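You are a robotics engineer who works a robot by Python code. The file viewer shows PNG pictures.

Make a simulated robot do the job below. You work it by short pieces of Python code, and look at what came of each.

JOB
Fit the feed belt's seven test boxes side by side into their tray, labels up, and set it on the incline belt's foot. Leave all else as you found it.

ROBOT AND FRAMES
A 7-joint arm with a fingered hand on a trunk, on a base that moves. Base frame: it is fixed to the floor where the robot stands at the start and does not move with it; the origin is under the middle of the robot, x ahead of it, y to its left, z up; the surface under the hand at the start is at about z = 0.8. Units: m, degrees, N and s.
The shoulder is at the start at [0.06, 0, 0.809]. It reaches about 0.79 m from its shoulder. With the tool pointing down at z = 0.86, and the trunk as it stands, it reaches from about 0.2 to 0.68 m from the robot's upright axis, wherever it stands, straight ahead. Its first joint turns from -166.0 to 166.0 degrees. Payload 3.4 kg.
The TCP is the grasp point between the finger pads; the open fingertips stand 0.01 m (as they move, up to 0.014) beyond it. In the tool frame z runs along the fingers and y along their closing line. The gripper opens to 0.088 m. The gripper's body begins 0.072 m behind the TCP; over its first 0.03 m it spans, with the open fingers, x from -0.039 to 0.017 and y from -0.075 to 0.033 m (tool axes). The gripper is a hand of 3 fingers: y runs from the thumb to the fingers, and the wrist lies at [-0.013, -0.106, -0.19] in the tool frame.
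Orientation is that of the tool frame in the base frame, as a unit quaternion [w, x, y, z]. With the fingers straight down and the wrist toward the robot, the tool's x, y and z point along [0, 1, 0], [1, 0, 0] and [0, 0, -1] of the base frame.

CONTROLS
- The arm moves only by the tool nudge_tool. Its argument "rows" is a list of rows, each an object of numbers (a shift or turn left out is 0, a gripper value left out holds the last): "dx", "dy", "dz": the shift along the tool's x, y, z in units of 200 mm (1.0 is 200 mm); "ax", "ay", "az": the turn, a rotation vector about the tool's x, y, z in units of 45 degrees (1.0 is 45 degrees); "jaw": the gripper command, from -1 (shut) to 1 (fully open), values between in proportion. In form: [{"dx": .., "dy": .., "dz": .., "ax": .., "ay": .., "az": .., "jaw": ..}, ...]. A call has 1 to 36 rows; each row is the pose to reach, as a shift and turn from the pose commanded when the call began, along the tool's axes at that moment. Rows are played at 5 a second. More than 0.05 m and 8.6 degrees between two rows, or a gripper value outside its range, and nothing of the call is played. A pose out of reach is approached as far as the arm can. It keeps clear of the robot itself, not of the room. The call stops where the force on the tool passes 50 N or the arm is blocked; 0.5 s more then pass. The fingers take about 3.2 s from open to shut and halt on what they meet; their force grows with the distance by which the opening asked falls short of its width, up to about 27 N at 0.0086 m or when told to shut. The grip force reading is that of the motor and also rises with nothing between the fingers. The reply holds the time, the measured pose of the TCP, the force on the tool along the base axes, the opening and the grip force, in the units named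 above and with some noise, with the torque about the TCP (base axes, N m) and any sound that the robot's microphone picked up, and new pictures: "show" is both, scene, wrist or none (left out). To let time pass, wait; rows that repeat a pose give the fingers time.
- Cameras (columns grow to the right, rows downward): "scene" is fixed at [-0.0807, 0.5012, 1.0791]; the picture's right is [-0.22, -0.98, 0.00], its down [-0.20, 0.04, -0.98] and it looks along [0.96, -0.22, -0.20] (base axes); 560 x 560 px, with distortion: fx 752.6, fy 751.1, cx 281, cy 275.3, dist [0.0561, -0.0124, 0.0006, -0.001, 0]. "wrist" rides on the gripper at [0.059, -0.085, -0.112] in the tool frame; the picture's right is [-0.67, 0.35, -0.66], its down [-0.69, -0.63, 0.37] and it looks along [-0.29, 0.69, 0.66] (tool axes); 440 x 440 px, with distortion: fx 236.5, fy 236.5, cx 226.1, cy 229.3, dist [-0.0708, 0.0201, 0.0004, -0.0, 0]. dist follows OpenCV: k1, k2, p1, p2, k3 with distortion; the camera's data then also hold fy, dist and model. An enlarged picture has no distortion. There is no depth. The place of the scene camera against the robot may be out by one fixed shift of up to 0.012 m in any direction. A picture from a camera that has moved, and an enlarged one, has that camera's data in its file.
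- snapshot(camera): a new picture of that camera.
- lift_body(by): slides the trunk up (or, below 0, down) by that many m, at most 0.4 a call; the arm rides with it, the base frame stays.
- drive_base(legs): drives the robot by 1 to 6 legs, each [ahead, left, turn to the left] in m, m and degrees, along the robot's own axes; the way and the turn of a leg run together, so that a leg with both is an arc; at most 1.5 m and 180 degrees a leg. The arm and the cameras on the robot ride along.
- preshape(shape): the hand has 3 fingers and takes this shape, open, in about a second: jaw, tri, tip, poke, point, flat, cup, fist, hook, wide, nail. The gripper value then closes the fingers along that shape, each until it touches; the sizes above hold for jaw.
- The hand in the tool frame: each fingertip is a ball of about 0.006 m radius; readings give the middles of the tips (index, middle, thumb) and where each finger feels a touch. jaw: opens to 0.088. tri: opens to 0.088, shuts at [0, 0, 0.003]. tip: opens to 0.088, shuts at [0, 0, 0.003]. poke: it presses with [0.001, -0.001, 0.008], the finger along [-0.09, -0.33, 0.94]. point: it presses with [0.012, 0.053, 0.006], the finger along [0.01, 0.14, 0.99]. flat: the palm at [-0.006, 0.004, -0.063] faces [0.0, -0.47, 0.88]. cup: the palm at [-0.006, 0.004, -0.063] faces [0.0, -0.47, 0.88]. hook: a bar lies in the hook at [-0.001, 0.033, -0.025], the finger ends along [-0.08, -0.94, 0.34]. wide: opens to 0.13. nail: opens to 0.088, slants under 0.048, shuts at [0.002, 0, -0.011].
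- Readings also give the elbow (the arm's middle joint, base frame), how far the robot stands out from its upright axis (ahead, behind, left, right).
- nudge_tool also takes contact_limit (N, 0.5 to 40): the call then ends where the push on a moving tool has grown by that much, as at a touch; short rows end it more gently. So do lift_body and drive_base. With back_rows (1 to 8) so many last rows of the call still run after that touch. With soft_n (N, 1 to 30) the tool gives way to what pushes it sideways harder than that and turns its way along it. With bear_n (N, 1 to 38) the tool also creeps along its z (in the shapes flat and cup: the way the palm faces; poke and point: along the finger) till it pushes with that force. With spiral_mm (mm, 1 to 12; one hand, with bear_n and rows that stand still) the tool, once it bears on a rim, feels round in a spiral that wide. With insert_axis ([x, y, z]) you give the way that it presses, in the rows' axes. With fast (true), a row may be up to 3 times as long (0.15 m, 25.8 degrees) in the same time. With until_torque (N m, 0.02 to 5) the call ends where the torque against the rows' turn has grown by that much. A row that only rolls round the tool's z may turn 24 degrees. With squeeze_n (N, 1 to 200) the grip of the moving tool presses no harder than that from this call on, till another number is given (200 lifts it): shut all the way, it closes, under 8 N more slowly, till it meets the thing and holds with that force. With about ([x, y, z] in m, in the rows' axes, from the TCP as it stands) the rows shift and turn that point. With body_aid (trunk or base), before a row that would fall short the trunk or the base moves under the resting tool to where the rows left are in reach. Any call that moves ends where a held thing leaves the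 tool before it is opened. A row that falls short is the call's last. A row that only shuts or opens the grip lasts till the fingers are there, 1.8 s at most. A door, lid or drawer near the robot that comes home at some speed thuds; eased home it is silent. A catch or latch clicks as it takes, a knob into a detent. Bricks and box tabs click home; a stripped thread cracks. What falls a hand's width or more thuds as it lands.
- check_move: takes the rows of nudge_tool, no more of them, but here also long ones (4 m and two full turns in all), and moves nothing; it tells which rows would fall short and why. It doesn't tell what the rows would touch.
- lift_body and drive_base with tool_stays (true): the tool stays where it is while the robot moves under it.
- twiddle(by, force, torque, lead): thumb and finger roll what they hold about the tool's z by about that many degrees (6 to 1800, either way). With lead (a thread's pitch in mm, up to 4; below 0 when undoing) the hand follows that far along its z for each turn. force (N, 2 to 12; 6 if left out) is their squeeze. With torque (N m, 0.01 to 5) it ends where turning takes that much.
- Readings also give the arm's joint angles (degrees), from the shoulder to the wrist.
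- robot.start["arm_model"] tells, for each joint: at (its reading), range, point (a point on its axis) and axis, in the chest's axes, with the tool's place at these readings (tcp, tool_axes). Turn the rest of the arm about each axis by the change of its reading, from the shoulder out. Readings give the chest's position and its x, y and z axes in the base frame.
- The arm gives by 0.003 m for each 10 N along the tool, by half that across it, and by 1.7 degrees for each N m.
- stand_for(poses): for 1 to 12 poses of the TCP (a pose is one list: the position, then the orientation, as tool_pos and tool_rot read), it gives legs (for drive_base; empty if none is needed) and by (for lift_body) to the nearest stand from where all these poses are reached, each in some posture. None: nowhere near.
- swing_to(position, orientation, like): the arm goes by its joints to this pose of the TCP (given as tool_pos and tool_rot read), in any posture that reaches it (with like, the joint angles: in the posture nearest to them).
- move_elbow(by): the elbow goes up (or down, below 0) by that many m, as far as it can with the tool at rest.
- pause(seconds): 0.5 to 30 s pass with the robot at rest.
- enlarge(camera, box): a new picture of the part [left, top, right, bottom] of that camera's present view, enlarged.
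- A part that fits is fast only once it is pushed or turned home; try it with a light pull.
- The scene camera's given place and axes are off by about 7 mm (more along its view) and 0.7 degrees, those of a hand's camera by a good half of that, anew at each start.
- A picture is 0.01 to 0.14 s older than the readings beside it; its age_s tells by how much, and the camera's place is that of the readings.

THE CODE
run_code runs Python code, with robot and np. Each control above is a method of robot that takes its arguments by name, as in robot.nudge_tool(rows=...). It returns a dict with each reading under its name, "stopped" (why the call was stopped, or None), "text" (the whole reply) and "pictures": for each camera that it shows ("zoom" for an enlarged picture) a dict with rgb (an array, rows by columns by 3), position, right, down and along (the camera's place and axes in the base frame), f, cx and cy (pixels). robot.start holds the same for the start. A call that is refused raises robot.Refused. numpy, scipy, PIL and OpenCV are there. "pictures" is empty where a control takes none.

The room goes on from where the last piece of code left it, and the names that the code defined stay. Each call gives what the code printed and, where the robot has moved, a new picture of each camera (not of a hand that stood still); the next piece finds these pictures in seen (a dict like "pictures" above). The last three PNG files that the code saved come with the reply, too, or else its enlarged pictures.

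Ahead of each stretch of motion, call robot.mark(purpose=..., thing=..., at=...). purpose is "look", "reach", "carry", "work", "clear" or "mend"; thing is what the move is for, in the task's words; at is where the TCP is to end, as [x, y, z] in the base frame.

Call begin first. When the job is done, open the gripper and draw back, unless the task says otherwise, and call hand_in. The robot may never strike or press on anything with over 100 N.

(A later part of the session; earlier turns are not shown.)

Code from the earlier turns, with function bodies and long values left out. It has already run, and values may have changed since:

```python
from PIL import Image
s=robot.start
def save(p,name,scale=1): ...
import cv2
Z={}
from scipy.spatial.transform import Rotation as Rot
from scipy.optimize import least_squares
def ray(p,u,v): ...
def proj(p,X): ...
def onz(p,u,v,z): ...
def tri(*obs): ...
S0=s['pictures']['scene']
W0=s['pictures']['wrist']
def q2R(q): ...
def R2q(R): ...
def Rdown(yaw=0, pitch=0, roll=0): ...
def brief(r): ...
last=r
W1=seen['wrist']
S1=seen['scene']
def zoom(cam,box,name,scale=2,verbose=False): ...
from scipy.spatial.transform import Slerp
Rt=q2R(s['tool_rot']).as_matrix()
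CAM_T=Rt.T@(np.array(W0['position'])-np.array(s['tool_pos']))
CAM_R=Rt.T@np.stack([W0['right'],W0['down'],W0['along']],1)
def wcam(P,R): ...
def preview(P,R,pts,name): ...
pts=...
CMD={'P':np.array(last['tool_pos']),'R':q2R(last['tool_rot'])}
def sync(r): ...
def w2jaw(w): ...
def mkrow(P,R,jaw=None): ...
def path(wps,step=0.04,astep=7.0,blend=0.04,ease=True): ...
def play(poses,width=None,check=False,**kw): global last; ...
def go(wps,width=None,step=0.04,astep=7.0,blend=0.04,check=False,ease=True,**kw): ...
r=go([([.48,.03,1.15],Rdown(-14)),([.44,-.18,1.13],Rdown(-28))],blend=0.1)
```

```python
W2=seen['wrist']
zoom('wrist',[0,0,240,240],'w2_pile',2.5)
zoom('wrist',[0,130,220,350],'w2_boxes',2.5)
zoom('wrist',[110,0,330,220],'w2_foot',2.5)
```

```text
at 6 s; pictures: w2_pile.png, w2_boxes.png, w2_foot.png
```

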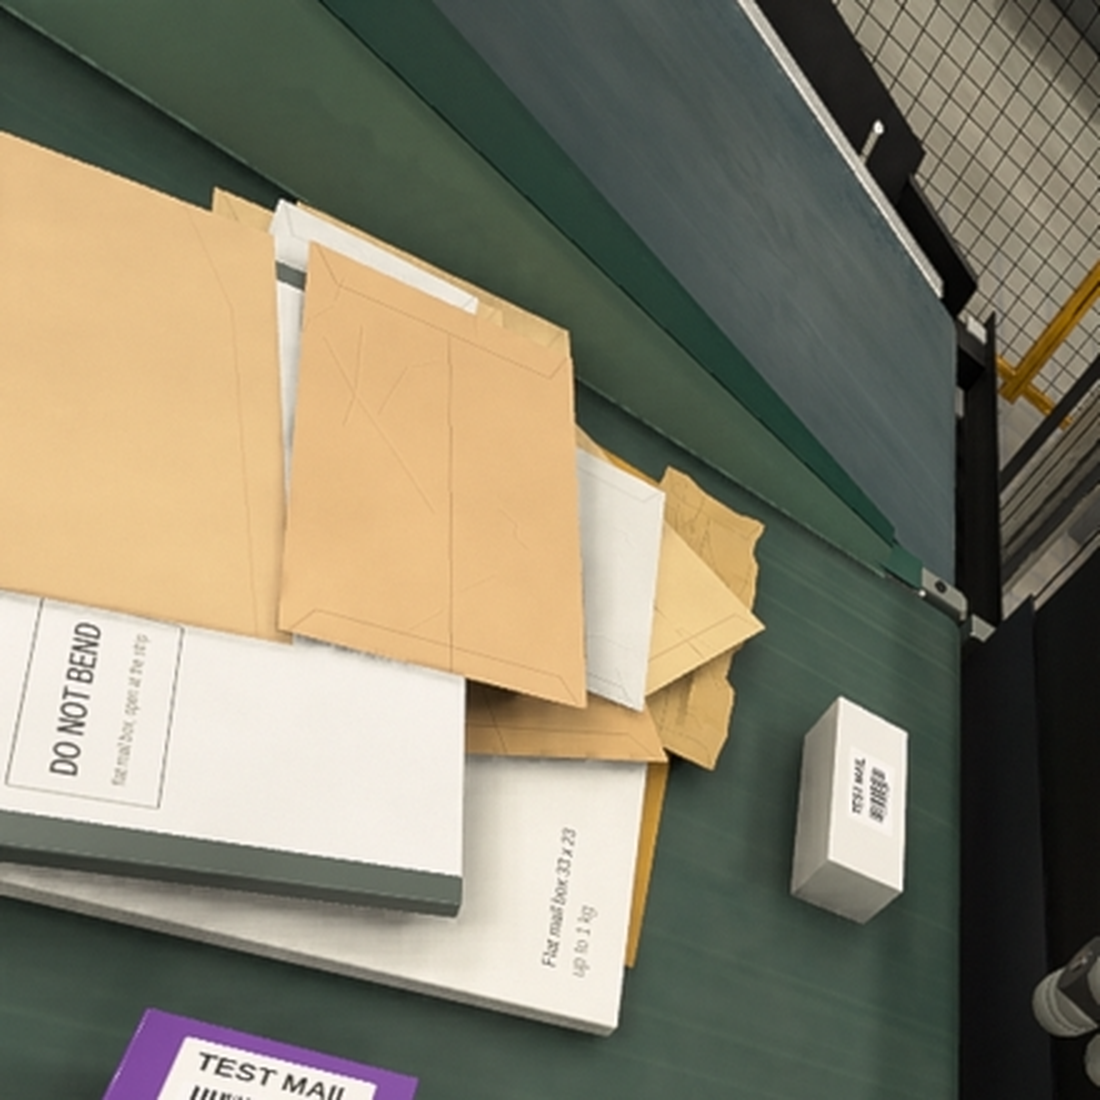

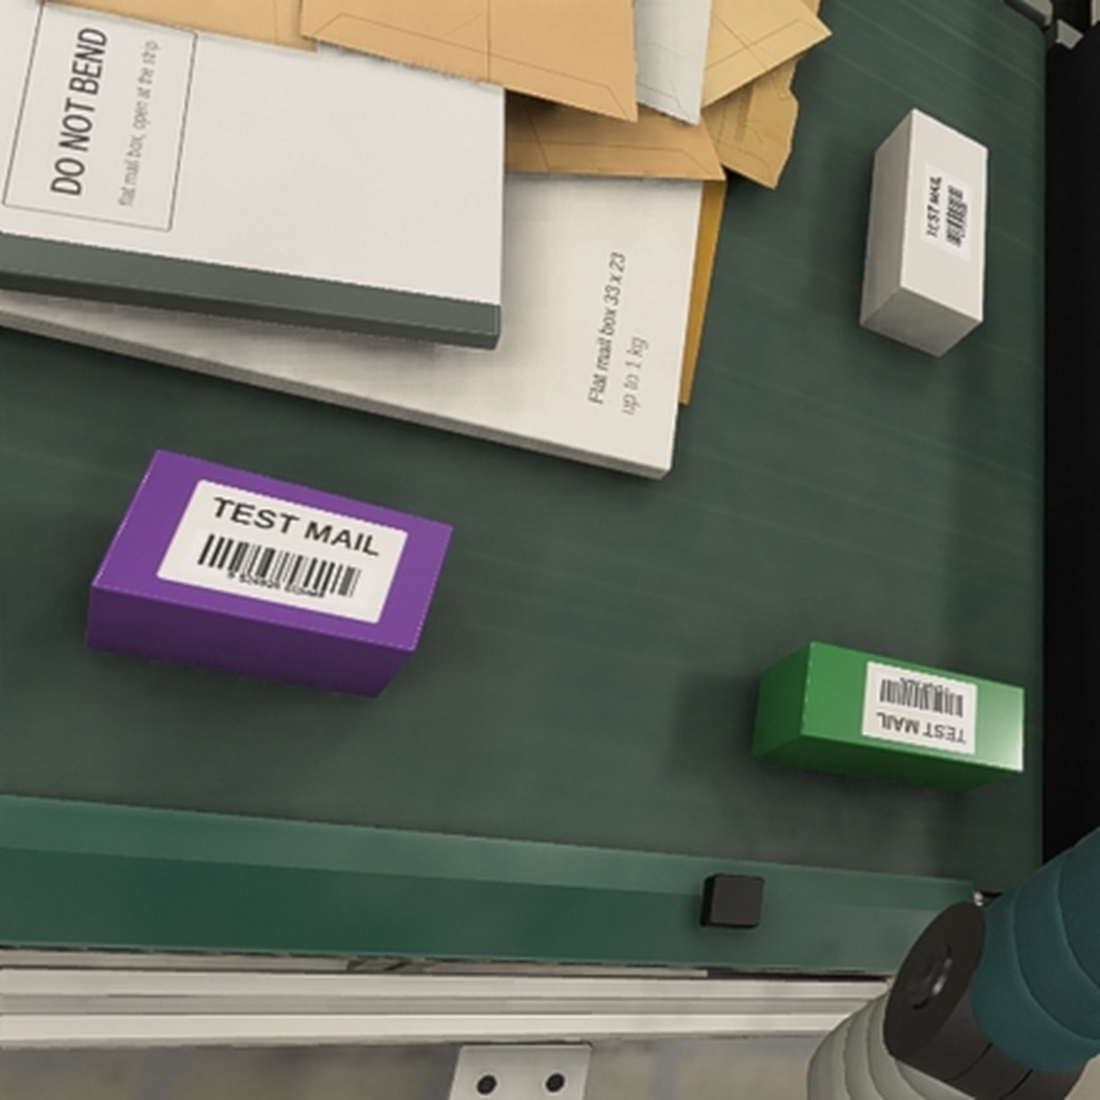

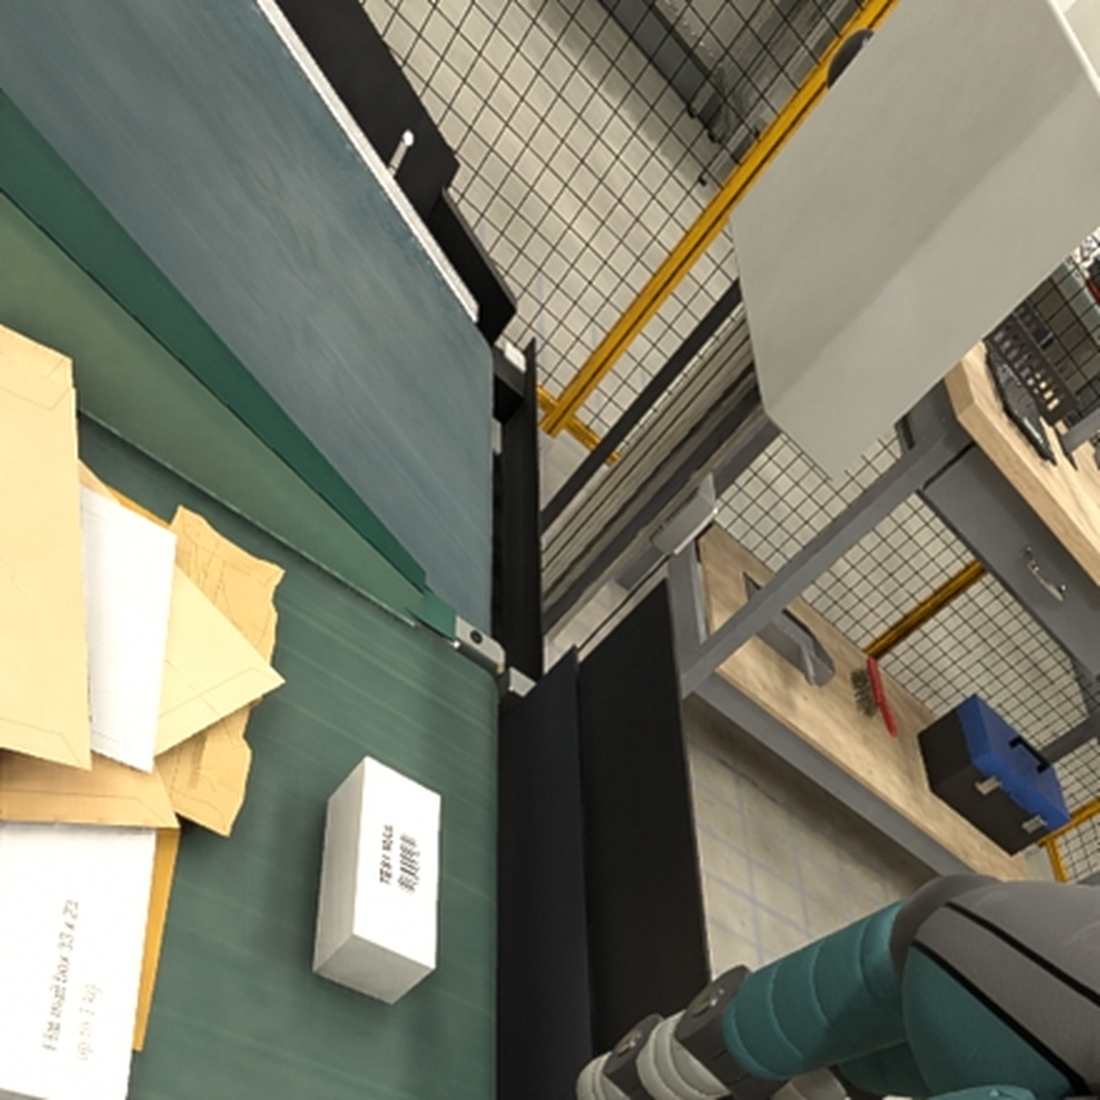

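```python
zoom('wrist',[8,203,92,287],'w2_purple')
zoom('wrist',[139,237,213,311],'w2_green')
zoom('wrist',[146,136,220,210],'w2_white')
def ortho(p,z,xr,yr,res):
    xs=np.arange(xr[1],xr[0],-res); ys=np.arange(yr[1],yr[0],-res)
    X,Y=np.meshgrid(xs,ys,indexing='ij'); Pn=np.stack([X.ravel(),Y.ravel(),np.full(X.size,z)],1)
    uv=proj(p,Pn); D=Pn-p['position']; ok=(D@p['along'])/np.linalg.norm(D,axis=1)>0.5
    uv[~ok]=-10
    return cv2.remap(np.asarray(p['rgb']).astype('uint8'),uv[:,0].reshape(X.shape).astype('float32'),uv[:,1].reshape(X.shape).astype('float32'),cv2.INTER_CUBIC)
def grid(im,xr,yr,res,step):
    im=im.copy()
    for x in np.arange(np.ceil(xr[0]/step)*step,xr[1],step):
        v=int(round((xr[1]-x)/res)); cv2.line(im,(0,v),(im.shape[1],v),(255,255,0),1); cv2.putText(im,'%.2f'%x,(2,v-2),0,0.4,(255,0,255),1)
    for y in np.arange(np.ceil(yr[0]/step)*step,yr[1],step):
        u=int(round((yr[1]-y)/res)); cv2.line(im,(u,0),(u,im.shape[0]),(255,255,0),1); cv2.putText(im,'%.2f'%y,(u+2,12),0,0.4,(255,0,255),1)
    return im
```

```text
at 6 s; pictures: w2_purple.png, w2_green.png, w2_white.png
```

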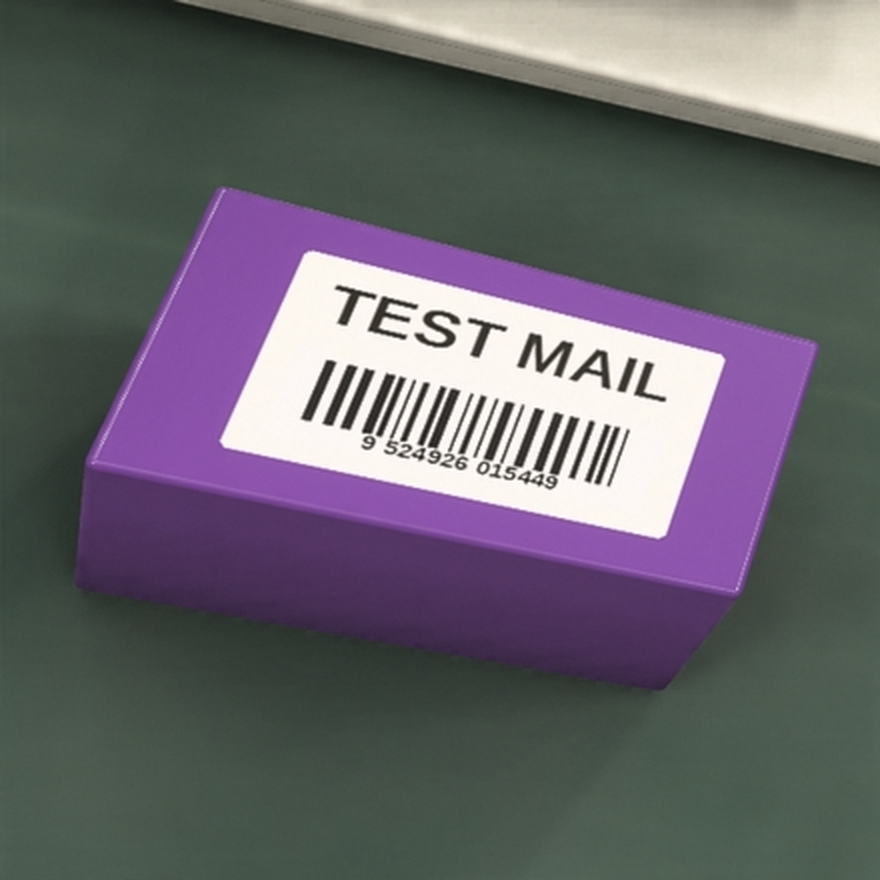

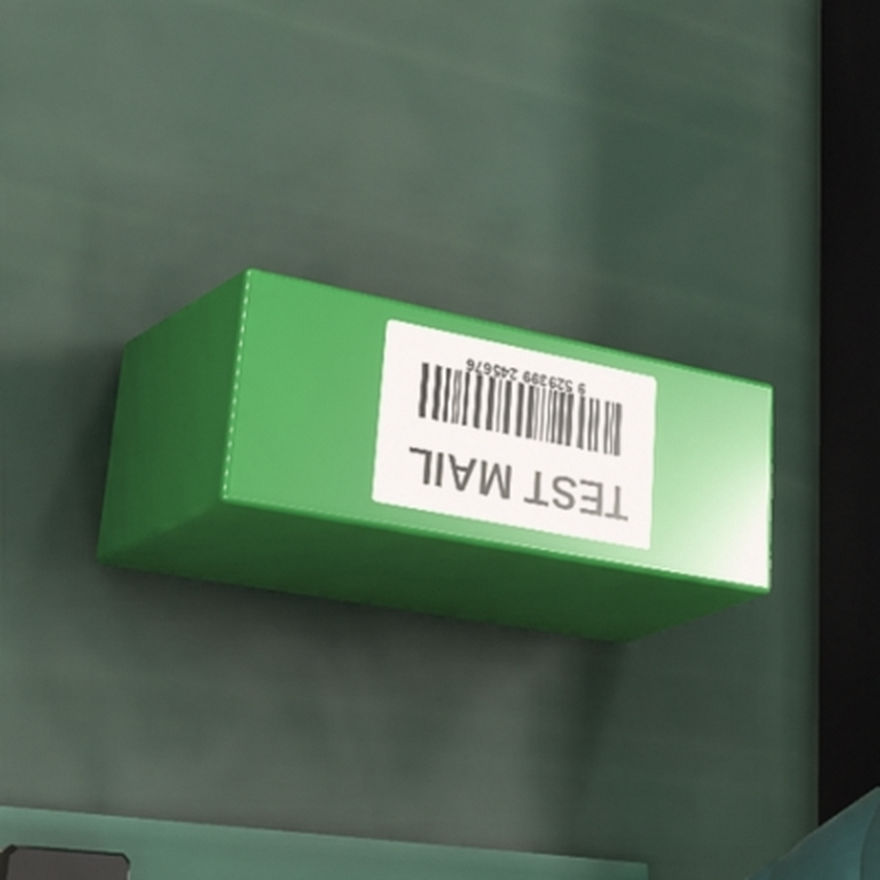

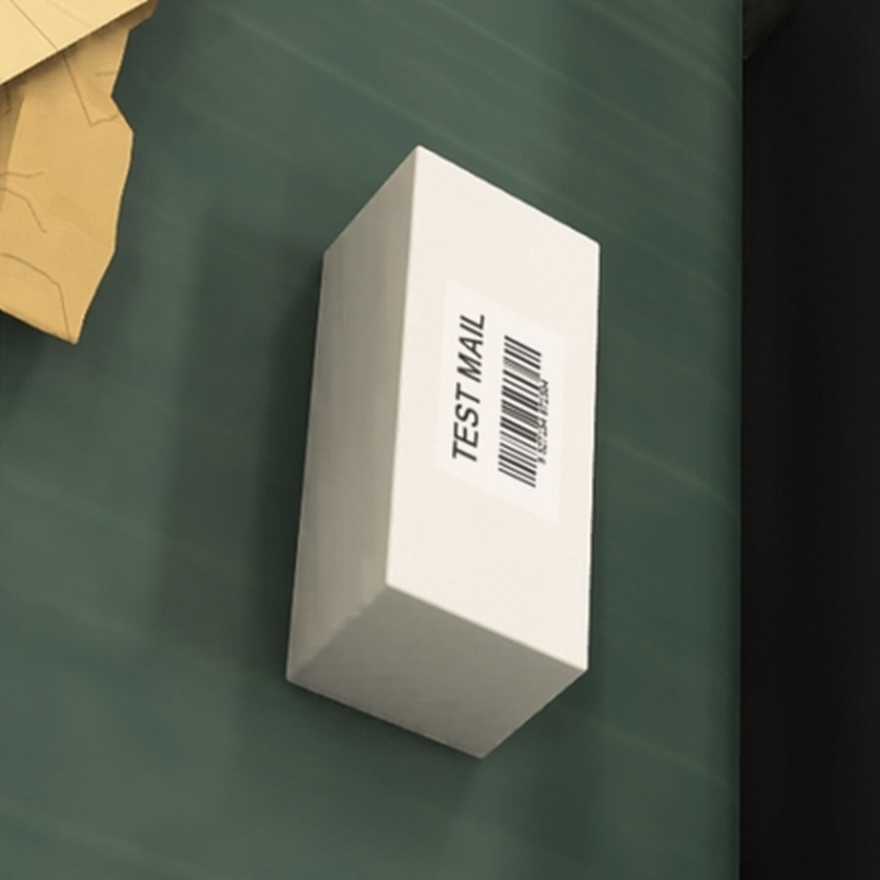

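```python
xr,yr,res=(0.3,1.2),(-0.8,1.8),0.0025
ims=[grid(ortho(p,0.8,xr,yr,res),xr,yr,res,0.2) for p in (W1,W2,S1)]
Image.fromarray(np.vstack(ims)).save('ortho.png')
```

```text
at 6 s; pictures: ortho.png
```

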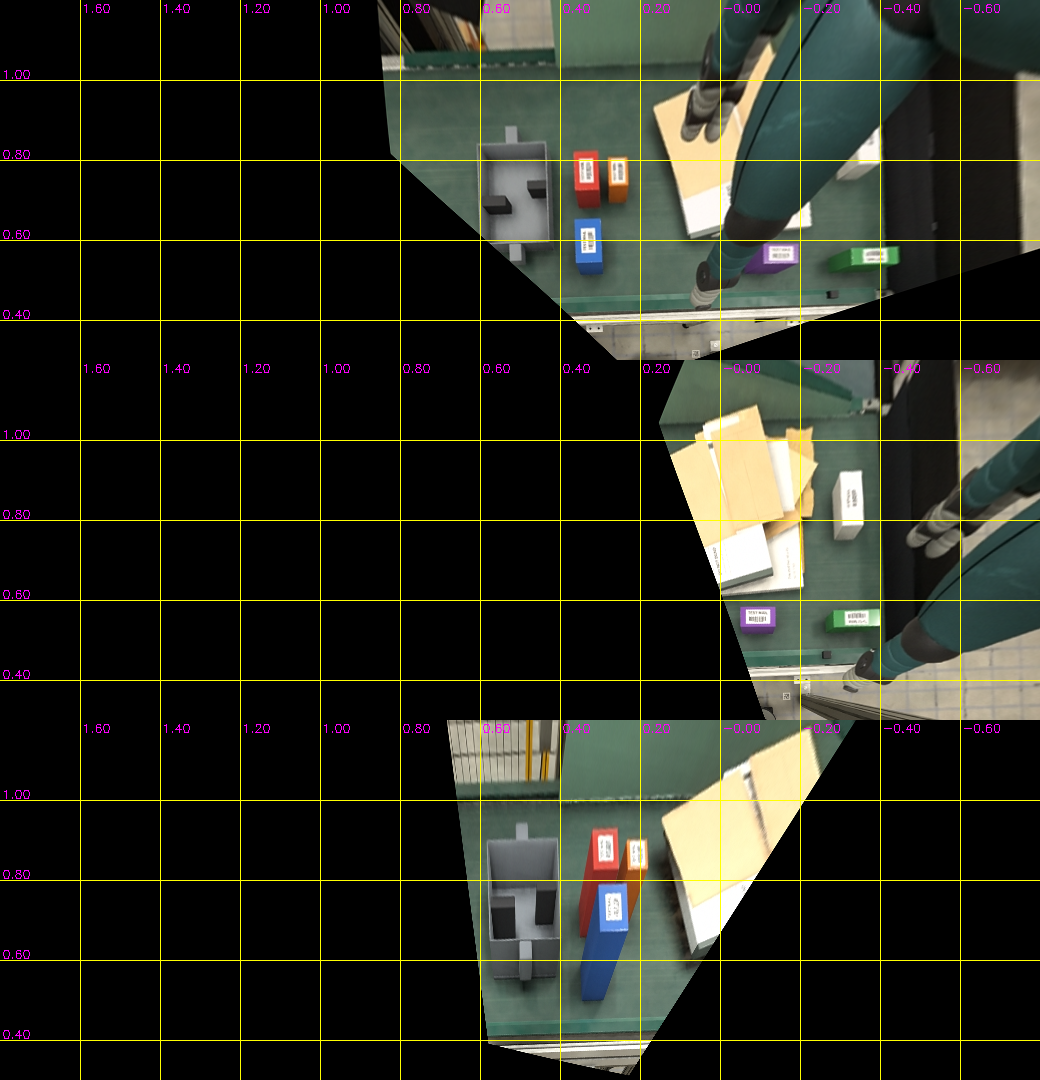

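```python
for n in ['s_tray','s_boxes','s_right','s_foot']: Z[n]['cam']='scene'; Z[n]['grp']='S'
for n in ['w_tray','w_boxes','w_right','w_far','w_green']: Z[n]['cam']='wrist'; Z[n]['grp']='w0'
for n in Z:
    if n.startswith('w1_'): Z[n]['grp']='w1'
    if n.startswith('w2_'): Z[n]['grp']='w2'
PAR={}; PRI={}
def addpar(n,v,sig): PAR[n]=np.array(v,float); PRI[n]=(np.array(v,float),np.array(sig,float)*np.ones(len(v)))
addpar('wrist',np.zeros(6),[.003]*3+[.005]*3); addpar('scene',np.zeros(6),[.01]*3+[.012]*3); addpar('zb',[0.8],[.01])
for g in ['w0','w1','w2']: addpar(g,np.zeros(6),[.0005]*3+[.002]*3)
# boxes: x,y,yaw,L(x),W(y),H
for n,v in dict(blue=[.563,.32,.03,.094,.056,.066],red=[.724,.325,.03,.082,.052,.054],orange=[.732,.253,.03,.062,.044,.047],purple=[.54,-.1,0,.045,.075,.06],green=[.54,-.32,0,.04,.1,.05],white=[.8,-.31,0,.1,.045,.045]).items():
    addpar(n,v,[1,1,1,1,1,1])
addpar('tray',[.69,.5,.03],[1,1,1]); addpar('traydim',[.23,.17,.04,.002,.003],[1,1,1,.002,.002])  # outer L,W,H, wall, floor
addpar('d1',[-.02,.05,.02,.06,.03],1); addpar('d2',[.03,-.06,.02,.045,.03],1)  # u,v,L,W,top
addpar('lug',[.04,.03,.02,.04],1) # len,width,z0,z1
BOXES=['blue','red','orange','purple','green','white']
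def Rz(a): c,s_=np.cos(a),np.sin(a); return np.array([[c,-s_,0],[s_,c,0],[0,0,1]])
def cam(p,P=None):
    P=P or PAR
    C=np.stack([p['right'],p['down'],p['along']],1); o=np.array(p['position'],float)
    if p['cam']=='wrist' and p.get('grp') in P:
        d=P[p['grp']]; tcp=o-C@CAM_R.T@CAM_T; M=cv2.Rodrigues(d[3:])[0]
        o=tcp+d[:3]+M@(o-tcp); C=M@C
    d=P[p['cam']]; o=o+C@d[:3]; C=C@cv2.Rodrigues(d[3:])[0]
    q=dict(p); q.update(position=o,right=C[:,0],down=C[:,1],along=C[:,2]); return q
def cub(n,P=None):
    "centre, R, half"
    P=P or PAR; zb=P['zb'][0]
    if n in ('outer','inner','d1','d2','lugN','lugF','wN','wF','wL','wR'):
        x,y,a=P['tray']; L,W,H,t,fl=P['traydim']; R=Rz(a); o=np.array([x,y,zb])
        if n=='outer': c,h=[0,0,H/2],[L/2,W/2,H/2]
        elif n=='inner': c,h=[0,0,(H+fl)/2],[L/2-t,W/2-t,(H-fl)/2]
        elif n in('d1','d2'): u,v,l,w,tp=P[n]; c,h=[u,v,(tp+fl)/2],[l/2,w/2,(tp-fl)/2]
        elif n[0]=='w':
            sg=1 if n[1] in 'FL' else -1
            c,h=([sg*(L-t)/2,0,H/2],[t/2,W/2,H/2]) if n[1] in 'NF' else ([0,sg*(W-t)/2,H/2],[L/2,t/2,H/2])
        else: l,w,z0,z1=P['lug']; sg=1 if n=='lugF' else -1; c,h=[sg*(L+l)/2,0,(z0+z1)/2],[l/2,w/2,(z1-z0)/2]
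        return o+R@c,R,np.array(h)
    x,y,a,L,W,H=P[n]; return np.array([x,y,zb+H/2]),Rz(a),np.array([L,W,H])/2
def corner(n,code,P=None):
    c,R,h=cub(n,P); sg=np.array([1 if code[0]=='F' else -1,1 if code[1]=='L' else -1,-1 if code.endswith('b') else 1])
    return c+R@(h*sg)
OBS=[]
def ob(img,n,sc=1,**k):
    for c,uv in k.items(): OBS.append((img,n,c,(np.array(uv,float)+.5)/sc-.5))
ob('s_boxes','blue',FL=(169,167),FR=(348,153),NR=(460,250),NL=(260,268),NLb=(259,503),NRb=(455,481),FLb=(169,377))
ob('w_boxes','blue',FL=(191,125),FR=(267,205),NR=(178,291),NL=(77,194),NLb=(30,276),NRb=(120,354))
ob('w1_boxes','blue',2,FL=(350,351),FR=(497,481),NR=(292,682),NL=(110,544),NLb=(58,633),NRb=(227,757))
ob('s_boxes','red',FL=(64,74),FR=(206,65),NR=(273,127),NL=(117,140),NLb=(118,295),FLb=(65,218))
ob('w_boxes','red',FL=(297,69),FR=(345,127),NR=(302,170),NL=(244,103))
ob('w1_boxes','red',2,FL=(618,151),FR=(722,254),NR=(606,368),NL=(486,258),NLb=(428,335),NRb=(543,436))
ob('s_boxes','orange',FL=(275,78),FR=(387,71),NR=(448,117),NL=(329,125))
ob('w_boxes','orange',FL=(358,161),FR=(395,205),NR=(370,241),NL=(329,193),NLb=(289,233),NRb=(328,277))
ob('w1_boxes','orange',2,FL=(748,316),FR=(828,395),NR=(752,485),NL=(666,404),NLb=(607,461),NRb=(689,538))
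ob('w2_purple','purple',2,FL=(220,186),FR=(819,343),NR=(740,596),NL=(88,465),NLb=(76,586),NRb=(664,690))
ob('w1_right','purple',2,FL=(254,283),FR=(375,382),NR=(350,491),NL=(222,387),NLb=(125,388),NRb=(246,486))
ob('w_right','purple',FL=(150,152),FR=(204,206),NR=(205,263),NL=(147,207),NLb=(77,208),NRb=(133,261),FLb=(84,158))
ob('w2_green','green',2,FL=(249,267),FR=(773,384),NR=(770,592),NL=(223,499),NLb=(97,560),NRb=(622,643),FLb=(125,346))
ob('w1_right','green',2,FL=(537,548),FR=(668,652),NR=(663,748),NL=(526,646),NLb=(443,634),FLb=(456,544))
ob('w_green','green',FL=(310,183),FR=(406,275),NR=(418,362),NL=(318,272),NLb=(219,258),FLb=(217,177))
ob('w2_white','white',2,FL=(418,145),FR=(600,243),NR=(587,670),NL=(387,583),NLb=(286,680),NRb=(481,758),FLb=(324,255))
ob('w1_right','white',2,NR=(659,237),NL=(609,191),NLb=(547,199),NRb=(594,242))
ob('s_tray','outer',NR=(491,253),FR=(410,98),NRb=(493,348),NL=(51,293),FL=(76,121),NLb=(58,392))
ob('w_tray','outer',NR=(227,222),FR=(402,156),NRb=(211,262))
ob('w1_tray','outer',2,NR=(419,698),FR=(819,444),NRb=(398,749),FL=(514,141))
ob('w1_tray','inner',2,FLb=(498,213),FL=(513,147))
ob('s_tray','inner',FLb=(88,191),FL=(80,123))
ob('w1_tray','d1',2,NL=(224,243),FL=(281,227),FR=(417,351),NR=(361,374),NRb=(356,423),FRb=(404,402),NLb=(217,302))
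ob('s_tray','d1',NR=(214,215),FR=(211,195),NL=(75,225),FL=(77,205))
ob('w_tray','d1',NR=(192,66),FR=(216,62),NRb=(183,102),FRb=(206,100))
ob('w1_tray','d2',2,NL=(565,447),FL=(598,431),NLb=(544,492))
ob('s_tray','d2',NL=(333,177),FL=(326,163),NLb=(334,238),NR=(432,169),FR=(424,155),NRb=(433,229))
ob('w_tray','d2',NL=(289,127),FL=(303,123),NLb=(276,158))
ob('w1_tray','lugN',2,NL=(15,531),NR=(106,604),FR=(224,547),FL=(142,480),NRb=(104,643),NLb=(17,573))
ob('s_tray','lugN',NL=(242,322),NR=(326,315),FR=(316,273),FL=(239,279),NRb=(328,371),NLb=(245,379))
ob('w1_tray','lugF',2,FL=(708,252),FR=(754,298))
def solve(free,resfun,loss='soft_l1'):
    idx=[(n,None) if isinstance(n,str) else n for n in free]
    idx=[(n,list(range(len(PAR[n]))) if i is None else list(i)) for n,i in idx]
    x0=np.concatenate([PAR[n][i] for n,i in idx])
    def unpack(x):
        P=dict(PAR); k=0
        for n,i in idx: v=P[n].copy(); v[i]=x[k:k+len(i)]; P[n]=v; k+=len(i)
        return P
    def f(x):
        P=unpack(x)
        d=resfun(P); d=np.sign(d)*np.sqrt(2*np.log1p(d*d/2))
        return np.concatenate([d]+[((P[n]-PRI[n][0])/PRI[n][1])[i] for n,i in idx])
    sol=least_squares(f,x0,x_scale='jac',max_nfev=60)
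    PAR.update(unpack(sol.x))
    sd=np.sqrt(np.diag(np.linalg.pinv(sol.jac.T@sol.jac))); k=0; SD={}
    for n,i in idx: SD[n]=sd[k:k+len(i)]; k+=len(i)
    return SD
def res_pts(P):
    cs={i:cam(Z[i],P) for i in set(o[0] for o in OBS)}
    return np.concatenate([proj(cs[i],corner(n,c,P))[0]-uv for i,n,c,uv in OBS])
SD=solve(list(PAR),lambda P:res_pts(P)/10)
SD=solve(list(PAR),lambda P:res_pts(P)/0.7)
print('rms',res_pts(PAR).std(),abs(res_pts(PAR)).max())
for n in PAR: print(n,PAR[n],SD[n])
```

```text
rms 0.7756307260076166 4.070358617306056
wrist [ 0.0003  0.0006  0.0013 -0.0005 -0.0034 -0.002 ] [0.0025 0.0024 0.0025 0.0025 0.0019 0.0024]
scene [-0.001  -0.0048  0.0013  0.007  -0.0038  0.0016] [0.0022 0.0028 0.0025 0.0009 0.0033 0.001 ]
zb [0.8058] [0.003]
w0 [ 0.0001 -0.     -0.     -0.0006  0.0005 -0.0001] [0.0004 0.0004 0.0004 0.0013 0.0015 0.0012]
w1 [-0.0001  0.0001 -0.0001  0.0008  0.0007  0.0012] [0.0004 0.0004 0.0004 0.0013 0.0014 0.0012]
w2 [-0.0001 -0.      0.0001 -0.0004 -0.0006 -0.0007] [0.0005 0.0005 0.0005 0.0016 0.0016 0.0013]
blue [0.5563 0.322  0.0374 0.0915 0.0548 0.0647] [0.0029 0.003  0.0036 0.0004 0.0002 0.0003]
red [0.7154 0.3275 0.0341 0.0823 0.0519 0.0526] [0.0033 0.0034 0.004  0.0006 0.0003 0.0003]
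orange [0.7177 0.2579 0.0326 0.0614 0.042  0.0486] [0.0032 0.0034 0.005  0.0006 0.0003 0.0003]
purple [ 0.5344 -0.0938  0.0044  0.0419  0.0749  0.0565] [0.0027 0.0028 0.0038 0.0002 0.0003 0.0004]
green [ 0.5356 -0.312   0.0274  0.0368  0.1014  0.0452] [0.0028 0.003  0.0037 0.0002 0.0004 0.0003]
white [ 0.8032 -0.3033  0.0427  0.118   0.047   0.0409] [0.0036 0.0037 0.004  0.0006 0.0003 0.0003]
tray [0.6792 0.4954 0.0344] [0.0034 0.0035 0.0034]
traydim [0.2238 0.1569 0.0374 0.0037 0.0045] [0.001  0.0006 0.0002 0.0004 0.0003]
d1 [-0.0119  0.0472  0.0223  0.0538  0.0323] [0.0004 0.0002 0.0004 0.0003 0.0003]
d2 [ 0.0224 -0.0523  0.0193  0.0439  0.0324] [0.0006 0.0003 0.0007 0.0004 0.0003]
lug [0.0402 0.0274 0.015  0.0358] [0.0003 0.0002 0.0003 0.0003]
at 6 s; pictures: none, as the robot has not moved
```

```python
p=zoom('wrist',[0,290,150,440],'w2_base'); p['grp']='w2'
p=zoom('wrist',[220,220,440,440],'w2_floor'); p['grp']='w2'
for p,g in ((W0,'w0'),(W1,'w1'),(W2,'w2')): p['cam']='wrist'; p['grp']=g
S0['cam']='scene'; S1['cam']='scene'
im=np.vstack([cv2.resize(np.asarray(p['rgb'])[260:440,0:330].astype('uint8'),None,fx=3,fy=3,interpolation=cv2.INTER_CUBIC) for p in (W0,W1)])
Image.fromarray(im).save('base01.png')
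def pose(P,R): return [float(v) for v in P]+R2q(R)
print(robot.stand_for(poses=[pose([.803,-.303,.843],Rdown(-88))])['text'])
print(robot.stand_for(poses=[pose([.803,-.303,.843],Rdown(92))])['text'])
print(robot.stand_for(poses=[pose([1.2,-.303,.88],Rdown(0))])['text'])
```

```text
legs: None
by: None
legs: [[0.6, -0.825, 0.0]]
by: 0.0
legs: [[1.125, -0.75, 0.0]]
by: 0.0
at 6 s; pictures: scene, wrist, w2_base.png, w2_floor.png, base01.png
```

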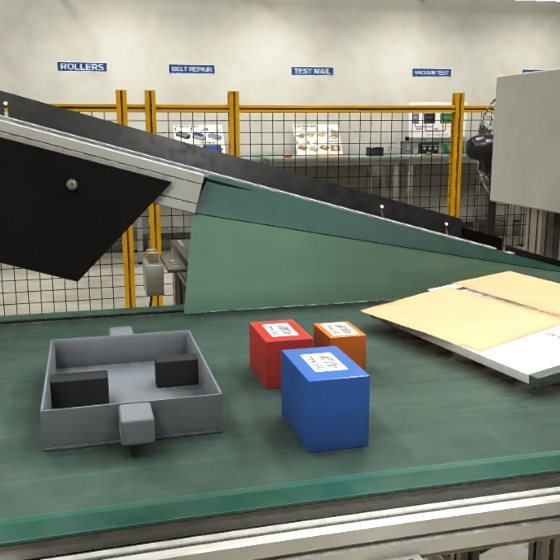

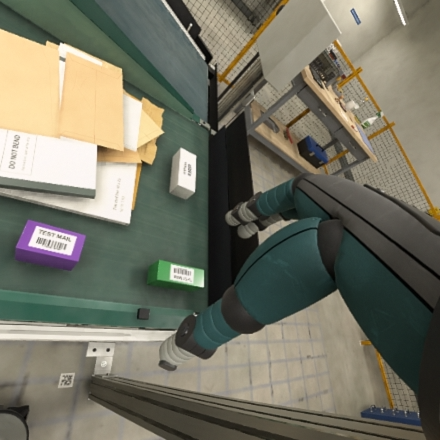

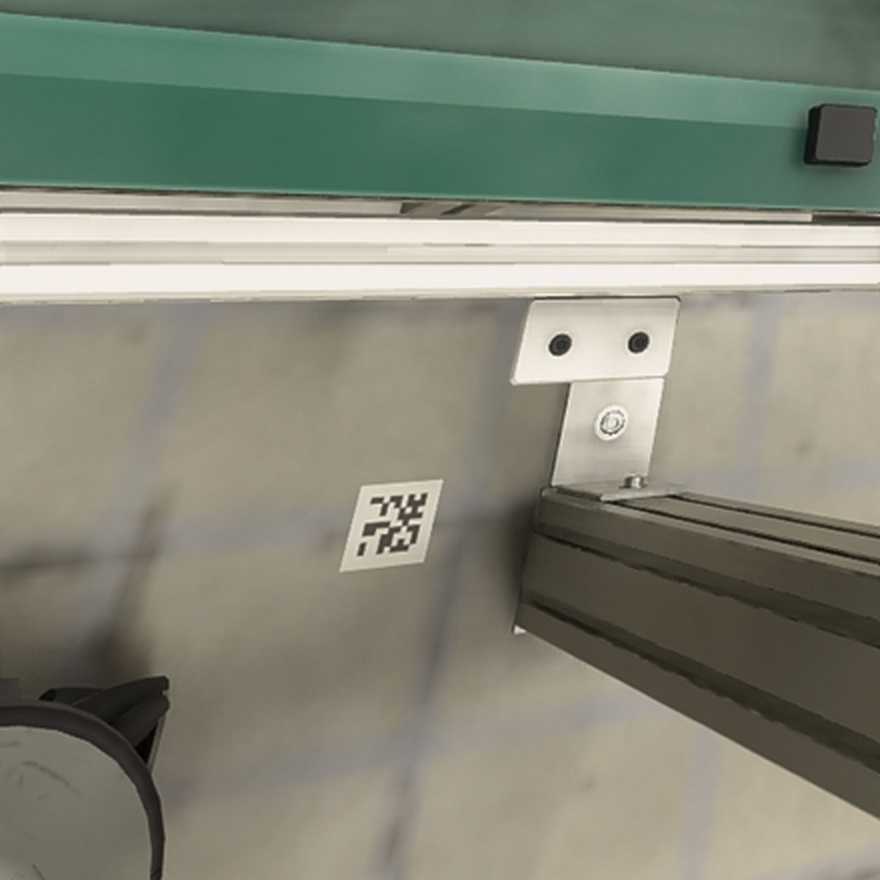

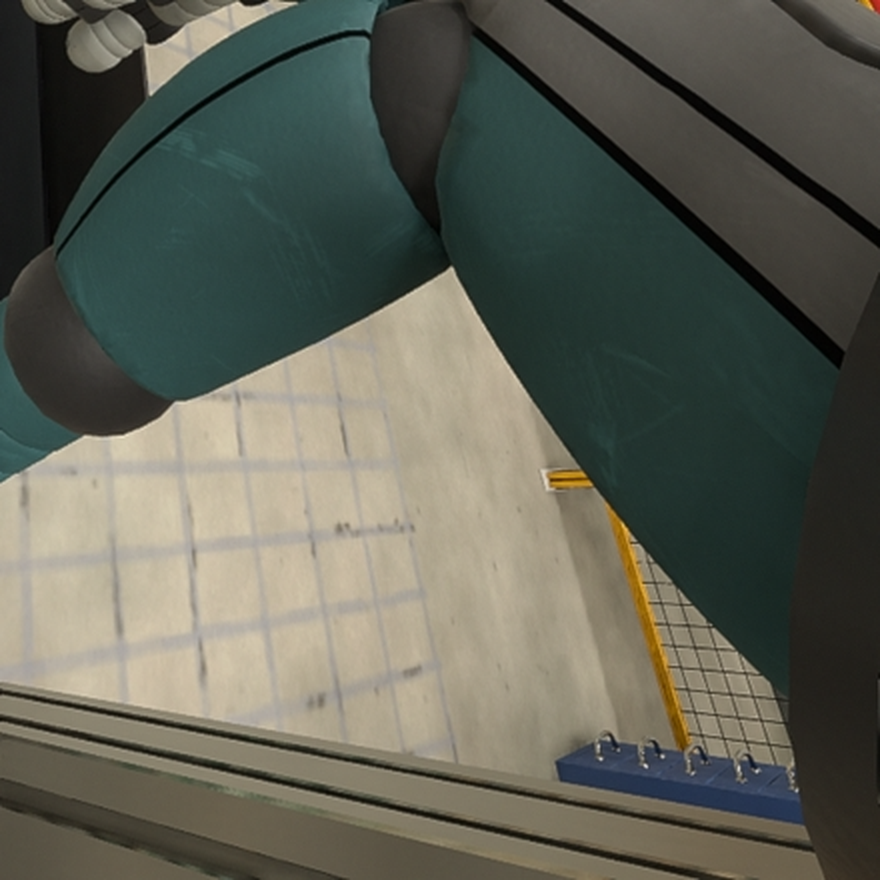

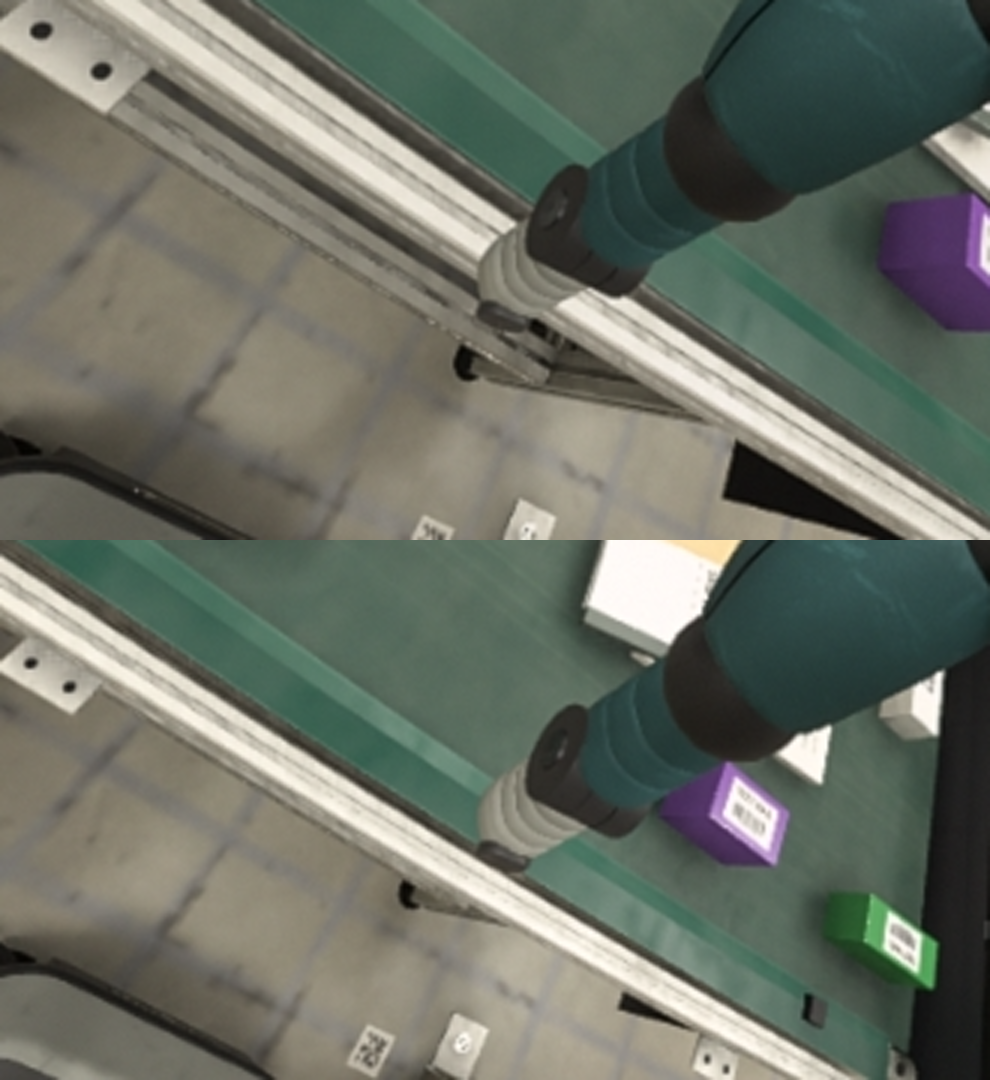

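```python
b=cam(Z['w2_base'])
for n,uv in [('post c1',(540,490)),('post c2',(515,630)),('post c3',(650,487)),('marker',(390,525)),('plate',(610,423))]:
    print(n,onz(b,uv[0]/2,uv[1]/2,0.0))
print('marker tri',tri((b,195,262),(cam(W1),371/3,260+(1051-540)/3)))
print('bolt tri',tri((b,305,211),(cam(W1),462/3,260+(1042-540)/3)))
print('bracket hole',tri((b,280,172),(cam(W1),706/3,260+(1059-540)/3)))
print('bracket corner',onz(b,511/2,383/2,0.72),onz(b,511/2,383/2,0.76))
print('left bracket corner',tri((cam(W0),108/3,260+113/3),(cam(W1),73/3,260+(712-540)/3)))
print('leg foot',tri((cam(W0),465/3,260+362/3),(cam(W1),408/3,260+(895-540)/3)),onz(cam(W1),408/3,260+(895-540)/3,0))
print('black corner',tri((cam(W0),723/3,260+497/3),(cam(W1),619/3,260+(1007-540)/3)))
for z in (0.1,0.2,0.3,0.4):
    print(z,'base',onz(b,20/2,700/2,z),onz(b,165/2,850/2,z),onz(b,168/2,678/2,z),onz(cam(W1),50/3,260+(960-540)/3,z),onz(cam(W0),60/3,260+450/3,z))
f=cam(Z['w2_floor'])
for uv in [(0,685),(400,750),(800,830)]:
    o,d=ray(f,uv[0]/2,uv[1]/2); print(o,d,np.degrees(np.arctan2(d[1],d[0])))
xr,yr,res=(-0.5,2.6),(-3,0.5),0.0035
Image.fromarray(grid(ortho(cam(W2),0.0,xr,yr,res),xr,yr,res,0.25)).save('floor.png')
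xr,yr,res=(0,2.0),(-1.6,0.4),0.002
Image.fromarray(grid(ortho(cam(W2),0.8,xr,yr,res),xr,yr,res,0.2)).save('top.png')
```

```text
post c1 [ 0.3142 -0.3977  0.    ]
post c2 [ 0.2279 -0.4031  0.    ]
post c3 [ 0.3122 -0.4776  0.    ]
marker [ 0.2978 -0.3048  0.    ]
plate [ 0.357  -0.4372  0.    ]
marker tri (array([ 0.2982, -0.3026,  0.0134]), [0.0012, 0.0012])
bolt tri (array([ 0.3575, -0.4337,  0.0124]), [0.0006, 0.0006])
bracket hole (array([ 0.3997, -0.2012,  0.7743]), [0.0005, 0.0005])
bracket corner [ 0.3898 -0.2025  0.72  ] [ 0.39   -0.1938  0.76  ]
left bracket corner (array([0.3745, 0.2944, 0.7625]), [0.0002, 0.0002])
leg foot (array([ 0.4865, -0.2354,  0.0009]), [0.0022, 0.0022]) [ 0.4846 -0.2366  0.    ]
black corner (array([ 0.4606, -0.4444,  0.3396]), [0.0007, 0.0007])
0.1 base [ 0.234  -0.1316  0.1   ] [ 0.1559 -0.2213  0.1   ] [ 0.2364 -0.1958  0.1   ] [0.2355 0.1412 0.1   ] [0.236  0.1409 0.1   ]
0.2 base [ 0.2479 -0.1279  0.2   ] [ 0.1766 -0.2097  0.2   ] [ 0.2501 -0.1865  0.2   ] [0.2433 0.1529 0.2   ] [0.2452 0.1549 0.2   ]
0.3 base [ 0.2618 -0.1242  0.3   ] [ 0.1974 -0.1981  0.3   ] [ 0.2638 -0.1771  0.3   ] [0.2511 0.1645 0.3   ] [0.2545 0.1689 0.3   ]
0.4 base [ 0.2758 -0.1205  0.4   ] [ 0.2182 -0.1865  0.4   ] [ 0.2775 -0.1678  0.4   ] [0.2588 0.1762 0.4   ] [0.2637 0.1829 0.4   ]
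[ 0.3929 -0.0892  1.2407] [-0.1289 -0.6275 -0.7679] -101.60632023404642
[ 0.3929 -0.0892  1.2407] [-0.1672 -0.8455 -0.5071] -101.18317395471905
[ 0.3929 -0.0892  1.2407] [-0.1917 -0.9448 -0.2657] -101.4678776025987
at 6 s; pictures: floor.png, top.png
```

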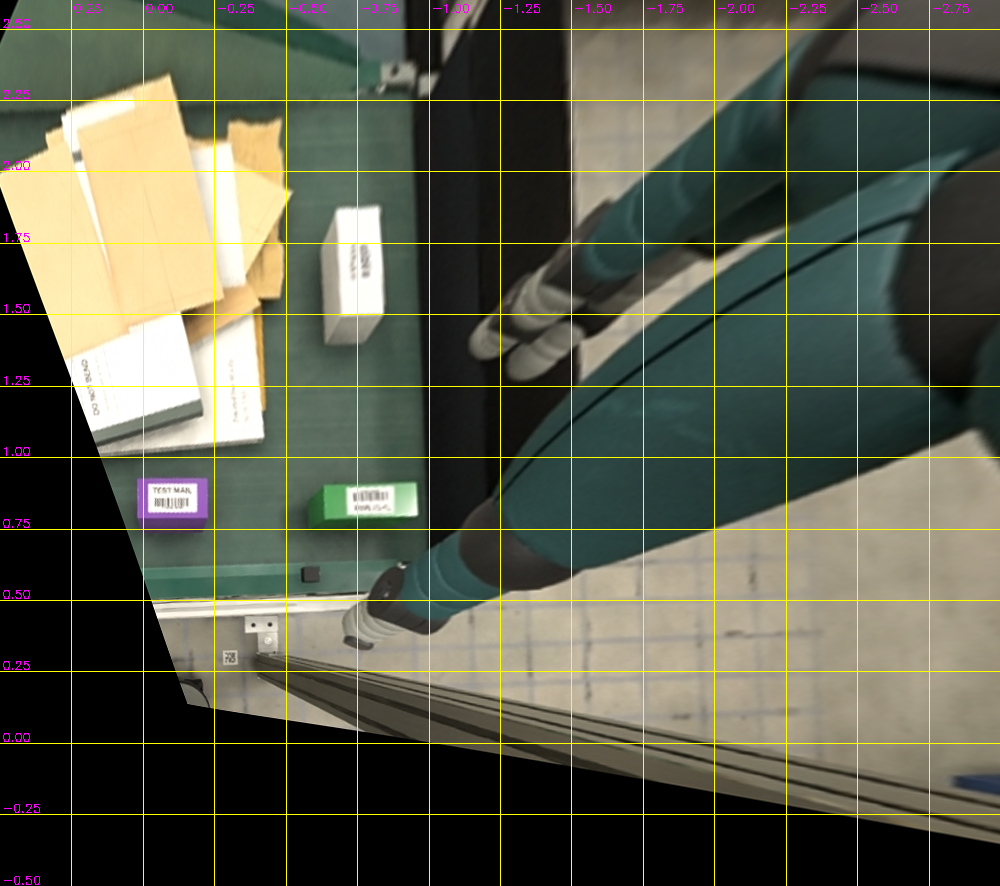

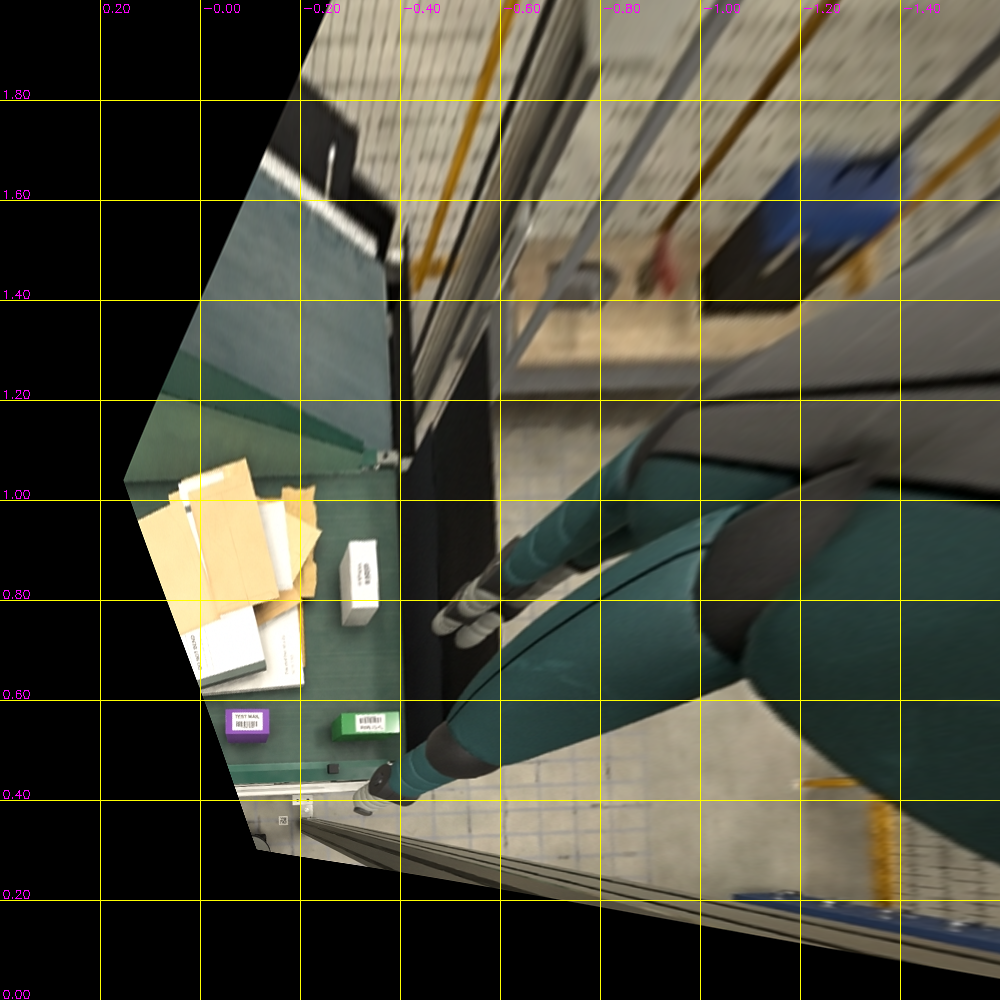

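```python
c0,c1=cam(W0),cam(W1)
for z in (0.1,0.2,0.3,0.4):
    print(z,onz(c0,110/3,260+115/3,z),onz(c0,530/3,260+385/3,z),'|',onz(c1,100/3,260+(700-540)/3,z),onz(c1,400/3,260+(872-540)/3,z))
AM=s['arm_model']; Q0=np.array(AM['at']); RNG=np.array(AM['range'])
def fk(q):
    M=np.eye(3); t=np.zeros(3); pts=[]
    for i in range(7):
        p=np.array(AM['point'][i]); a=np.array(AM['axis'][i]); a=a/np.linalg.norm(a)
        pts.append(M@p+t)
        Ri=cv2.Rodrigues(a*np.radians(q[i]-Q0[i]))[0]
        t=M@(p-Ri@p)+t; M=M@Ri
    return M@np.array(AM['tcp'])+t, M@np.array(AM['tool_axes']).T, np.array(pts)
print(fk(last['joint angles'])[0]+last['chest position'],last['tool_pos'])
def ik(P,R,chest,head=0,q0=None):
    q0=np.array(last['joint angles'] if q0 is None else q0,float); B=Rz(np.radians(head))
    Pl=B.T@(np.array(P)-chest); Rl=B.T@R.as_matrix()
    def f(q):
        p,M,_=fk(q); return np.r_[(p-Pl)*1000,np.degrees(cv2.Rodrigues(M@Rl.T)[0].ravel())*2,(q-q0)*0.01]
    so=least_squares(f,np.clip(q0,RNG[:,0]+1,RNG[:,1]-1),bounds=(RNG[:,0],RNG[:,1]))
    pts=fk(so.x)[2]@B.T+chest
    return so.x.round(1),round(float(np.linalg.norm(so.fun[:6])),2),pts
for bx in (0.12,0.15):
  for roll in (0,5,10,15,20):
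    R=Rdown(-87.6,0,roll); q,e,pp=ik([.803,-.303,.843],R,np.array([bx,-.11,1.009]))
    print(bx,roll,R.apply([0,0,1]),q,e,pp[3],pp[5])
```

```text
0.1 [0.478  0.3276 0.1   ] [ 0.4918 -0.2885  0.1   ] | [0.4629 0.3045 0.1   ] [ 0.491  -0.1667  0.1   ]
0.2 [0.4623 0.3224 0.2   ] [ 0.4747 -0.2303  0.2   ] | [0.4513 0.3022 0.2   ] [ 0.477  -0.1287  0.2   ]
0.3 [0.4467 0.3172 0.3   ] [ 0.4577 -0.1722  0.3   ] | [0.4396 0.2999 0.3   ] [ 0.4629 -0.0908  0.3   ]
0.4 [0.4311 0.312  0.4   ] [ 0.4406 -0.114   0.4   ] | [0.428  0.2976 0.4   ] [ 0.4489 -0.0528  0.4   ]
[ 0.4399 -0.1812  1.1282] [0.4396, -0.1802, 1.1304]
0.12 0 [ 0.  0. -1.] [  4.8  81.6 -28.8  13.8  -8.4  71.1  82.4] 17.47 [ 0.4401 -0.1491  1.0174] [ 0.7491 -0.1948  1.0269]
0.12 5 [ 0.0871  0.0036 -0.9962] [  5.1  81.5 -27.7  13.9  -8.9  70.3  84.7] 9.87 [ 0.44   -0.1501  1.0175] [ 0.7488 -0.197   1.0269]
0.12 10 [ 0.1735  0.0073 -0.9848] [  5.4  81.4 -26.6  14.1  -9.5  69.4  87.1] 2.24 [ 0.4399 -0.1507  1.0178] [ 0.7486 -0.1988  1.0267]
0.12 15 [ 0.2586  0.0108 -0.9659] [ -1.   71.4 -30.9  36.5  -7.   55.8  90.9] 0.02 [ 0.4369 -0.1241  1.0646] [ 0.7373 -0.1997  1.0231]
0.12 20 [ 0.3417  0.0143 -0.9397] [ -5.7  67.  -35.7  48.8  -3.6  45.5  93.3] 0.01 [ 0.4318 -0.1058  1.0852] [ 0.7218 -0.2004  1.017 ]
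0.15 0 [ 0.  0. -1.] [  5.2  80.9 -26.5  14.  -10.4  77.4  81.2] 3.44 [ 0.4699 -0.1499  1.02  ] [ 0.7787 -0.1969  1.0319]
0.15 5 [ 0.0871  0.0036 -0.9962] [  0.   71.4 -29.   34.1  -9.1  65.6  85. ] 0.02 [ 0.4668 -0.1275  1.0639] [ 0.7694 -0.1984  1.031 ]
0.15 10 [ 0.1735  0.0073 -0.9848] [ -4.4  65.6 -32.5  47.8  -7.1  55.   88.1] 0.01 [ 0.4602 -0.11    1.0904] [ 0.7532 -0.1991  1.0277]
0.15 15 [ 0.2586  0.0108 -0.9659] [ -8.4  62.4 -36.5  57.3  -4.3  46.1  90.3] 0.01 [ 0.4544 -0.0955  1.1055] [ 0.7373 -0.1997  1.0231]
0.15 20 [ 0.3417  0.0143 -0.9397] [-12.4  60.8 -41.   65.   -0.1  37.9  91.4] 0.01 [ 0.4496 -0.0811  1.1137] [ 0.7218 -0.2004  1.0171]
at 6 s; pictures: none, as the robot has not moved
```

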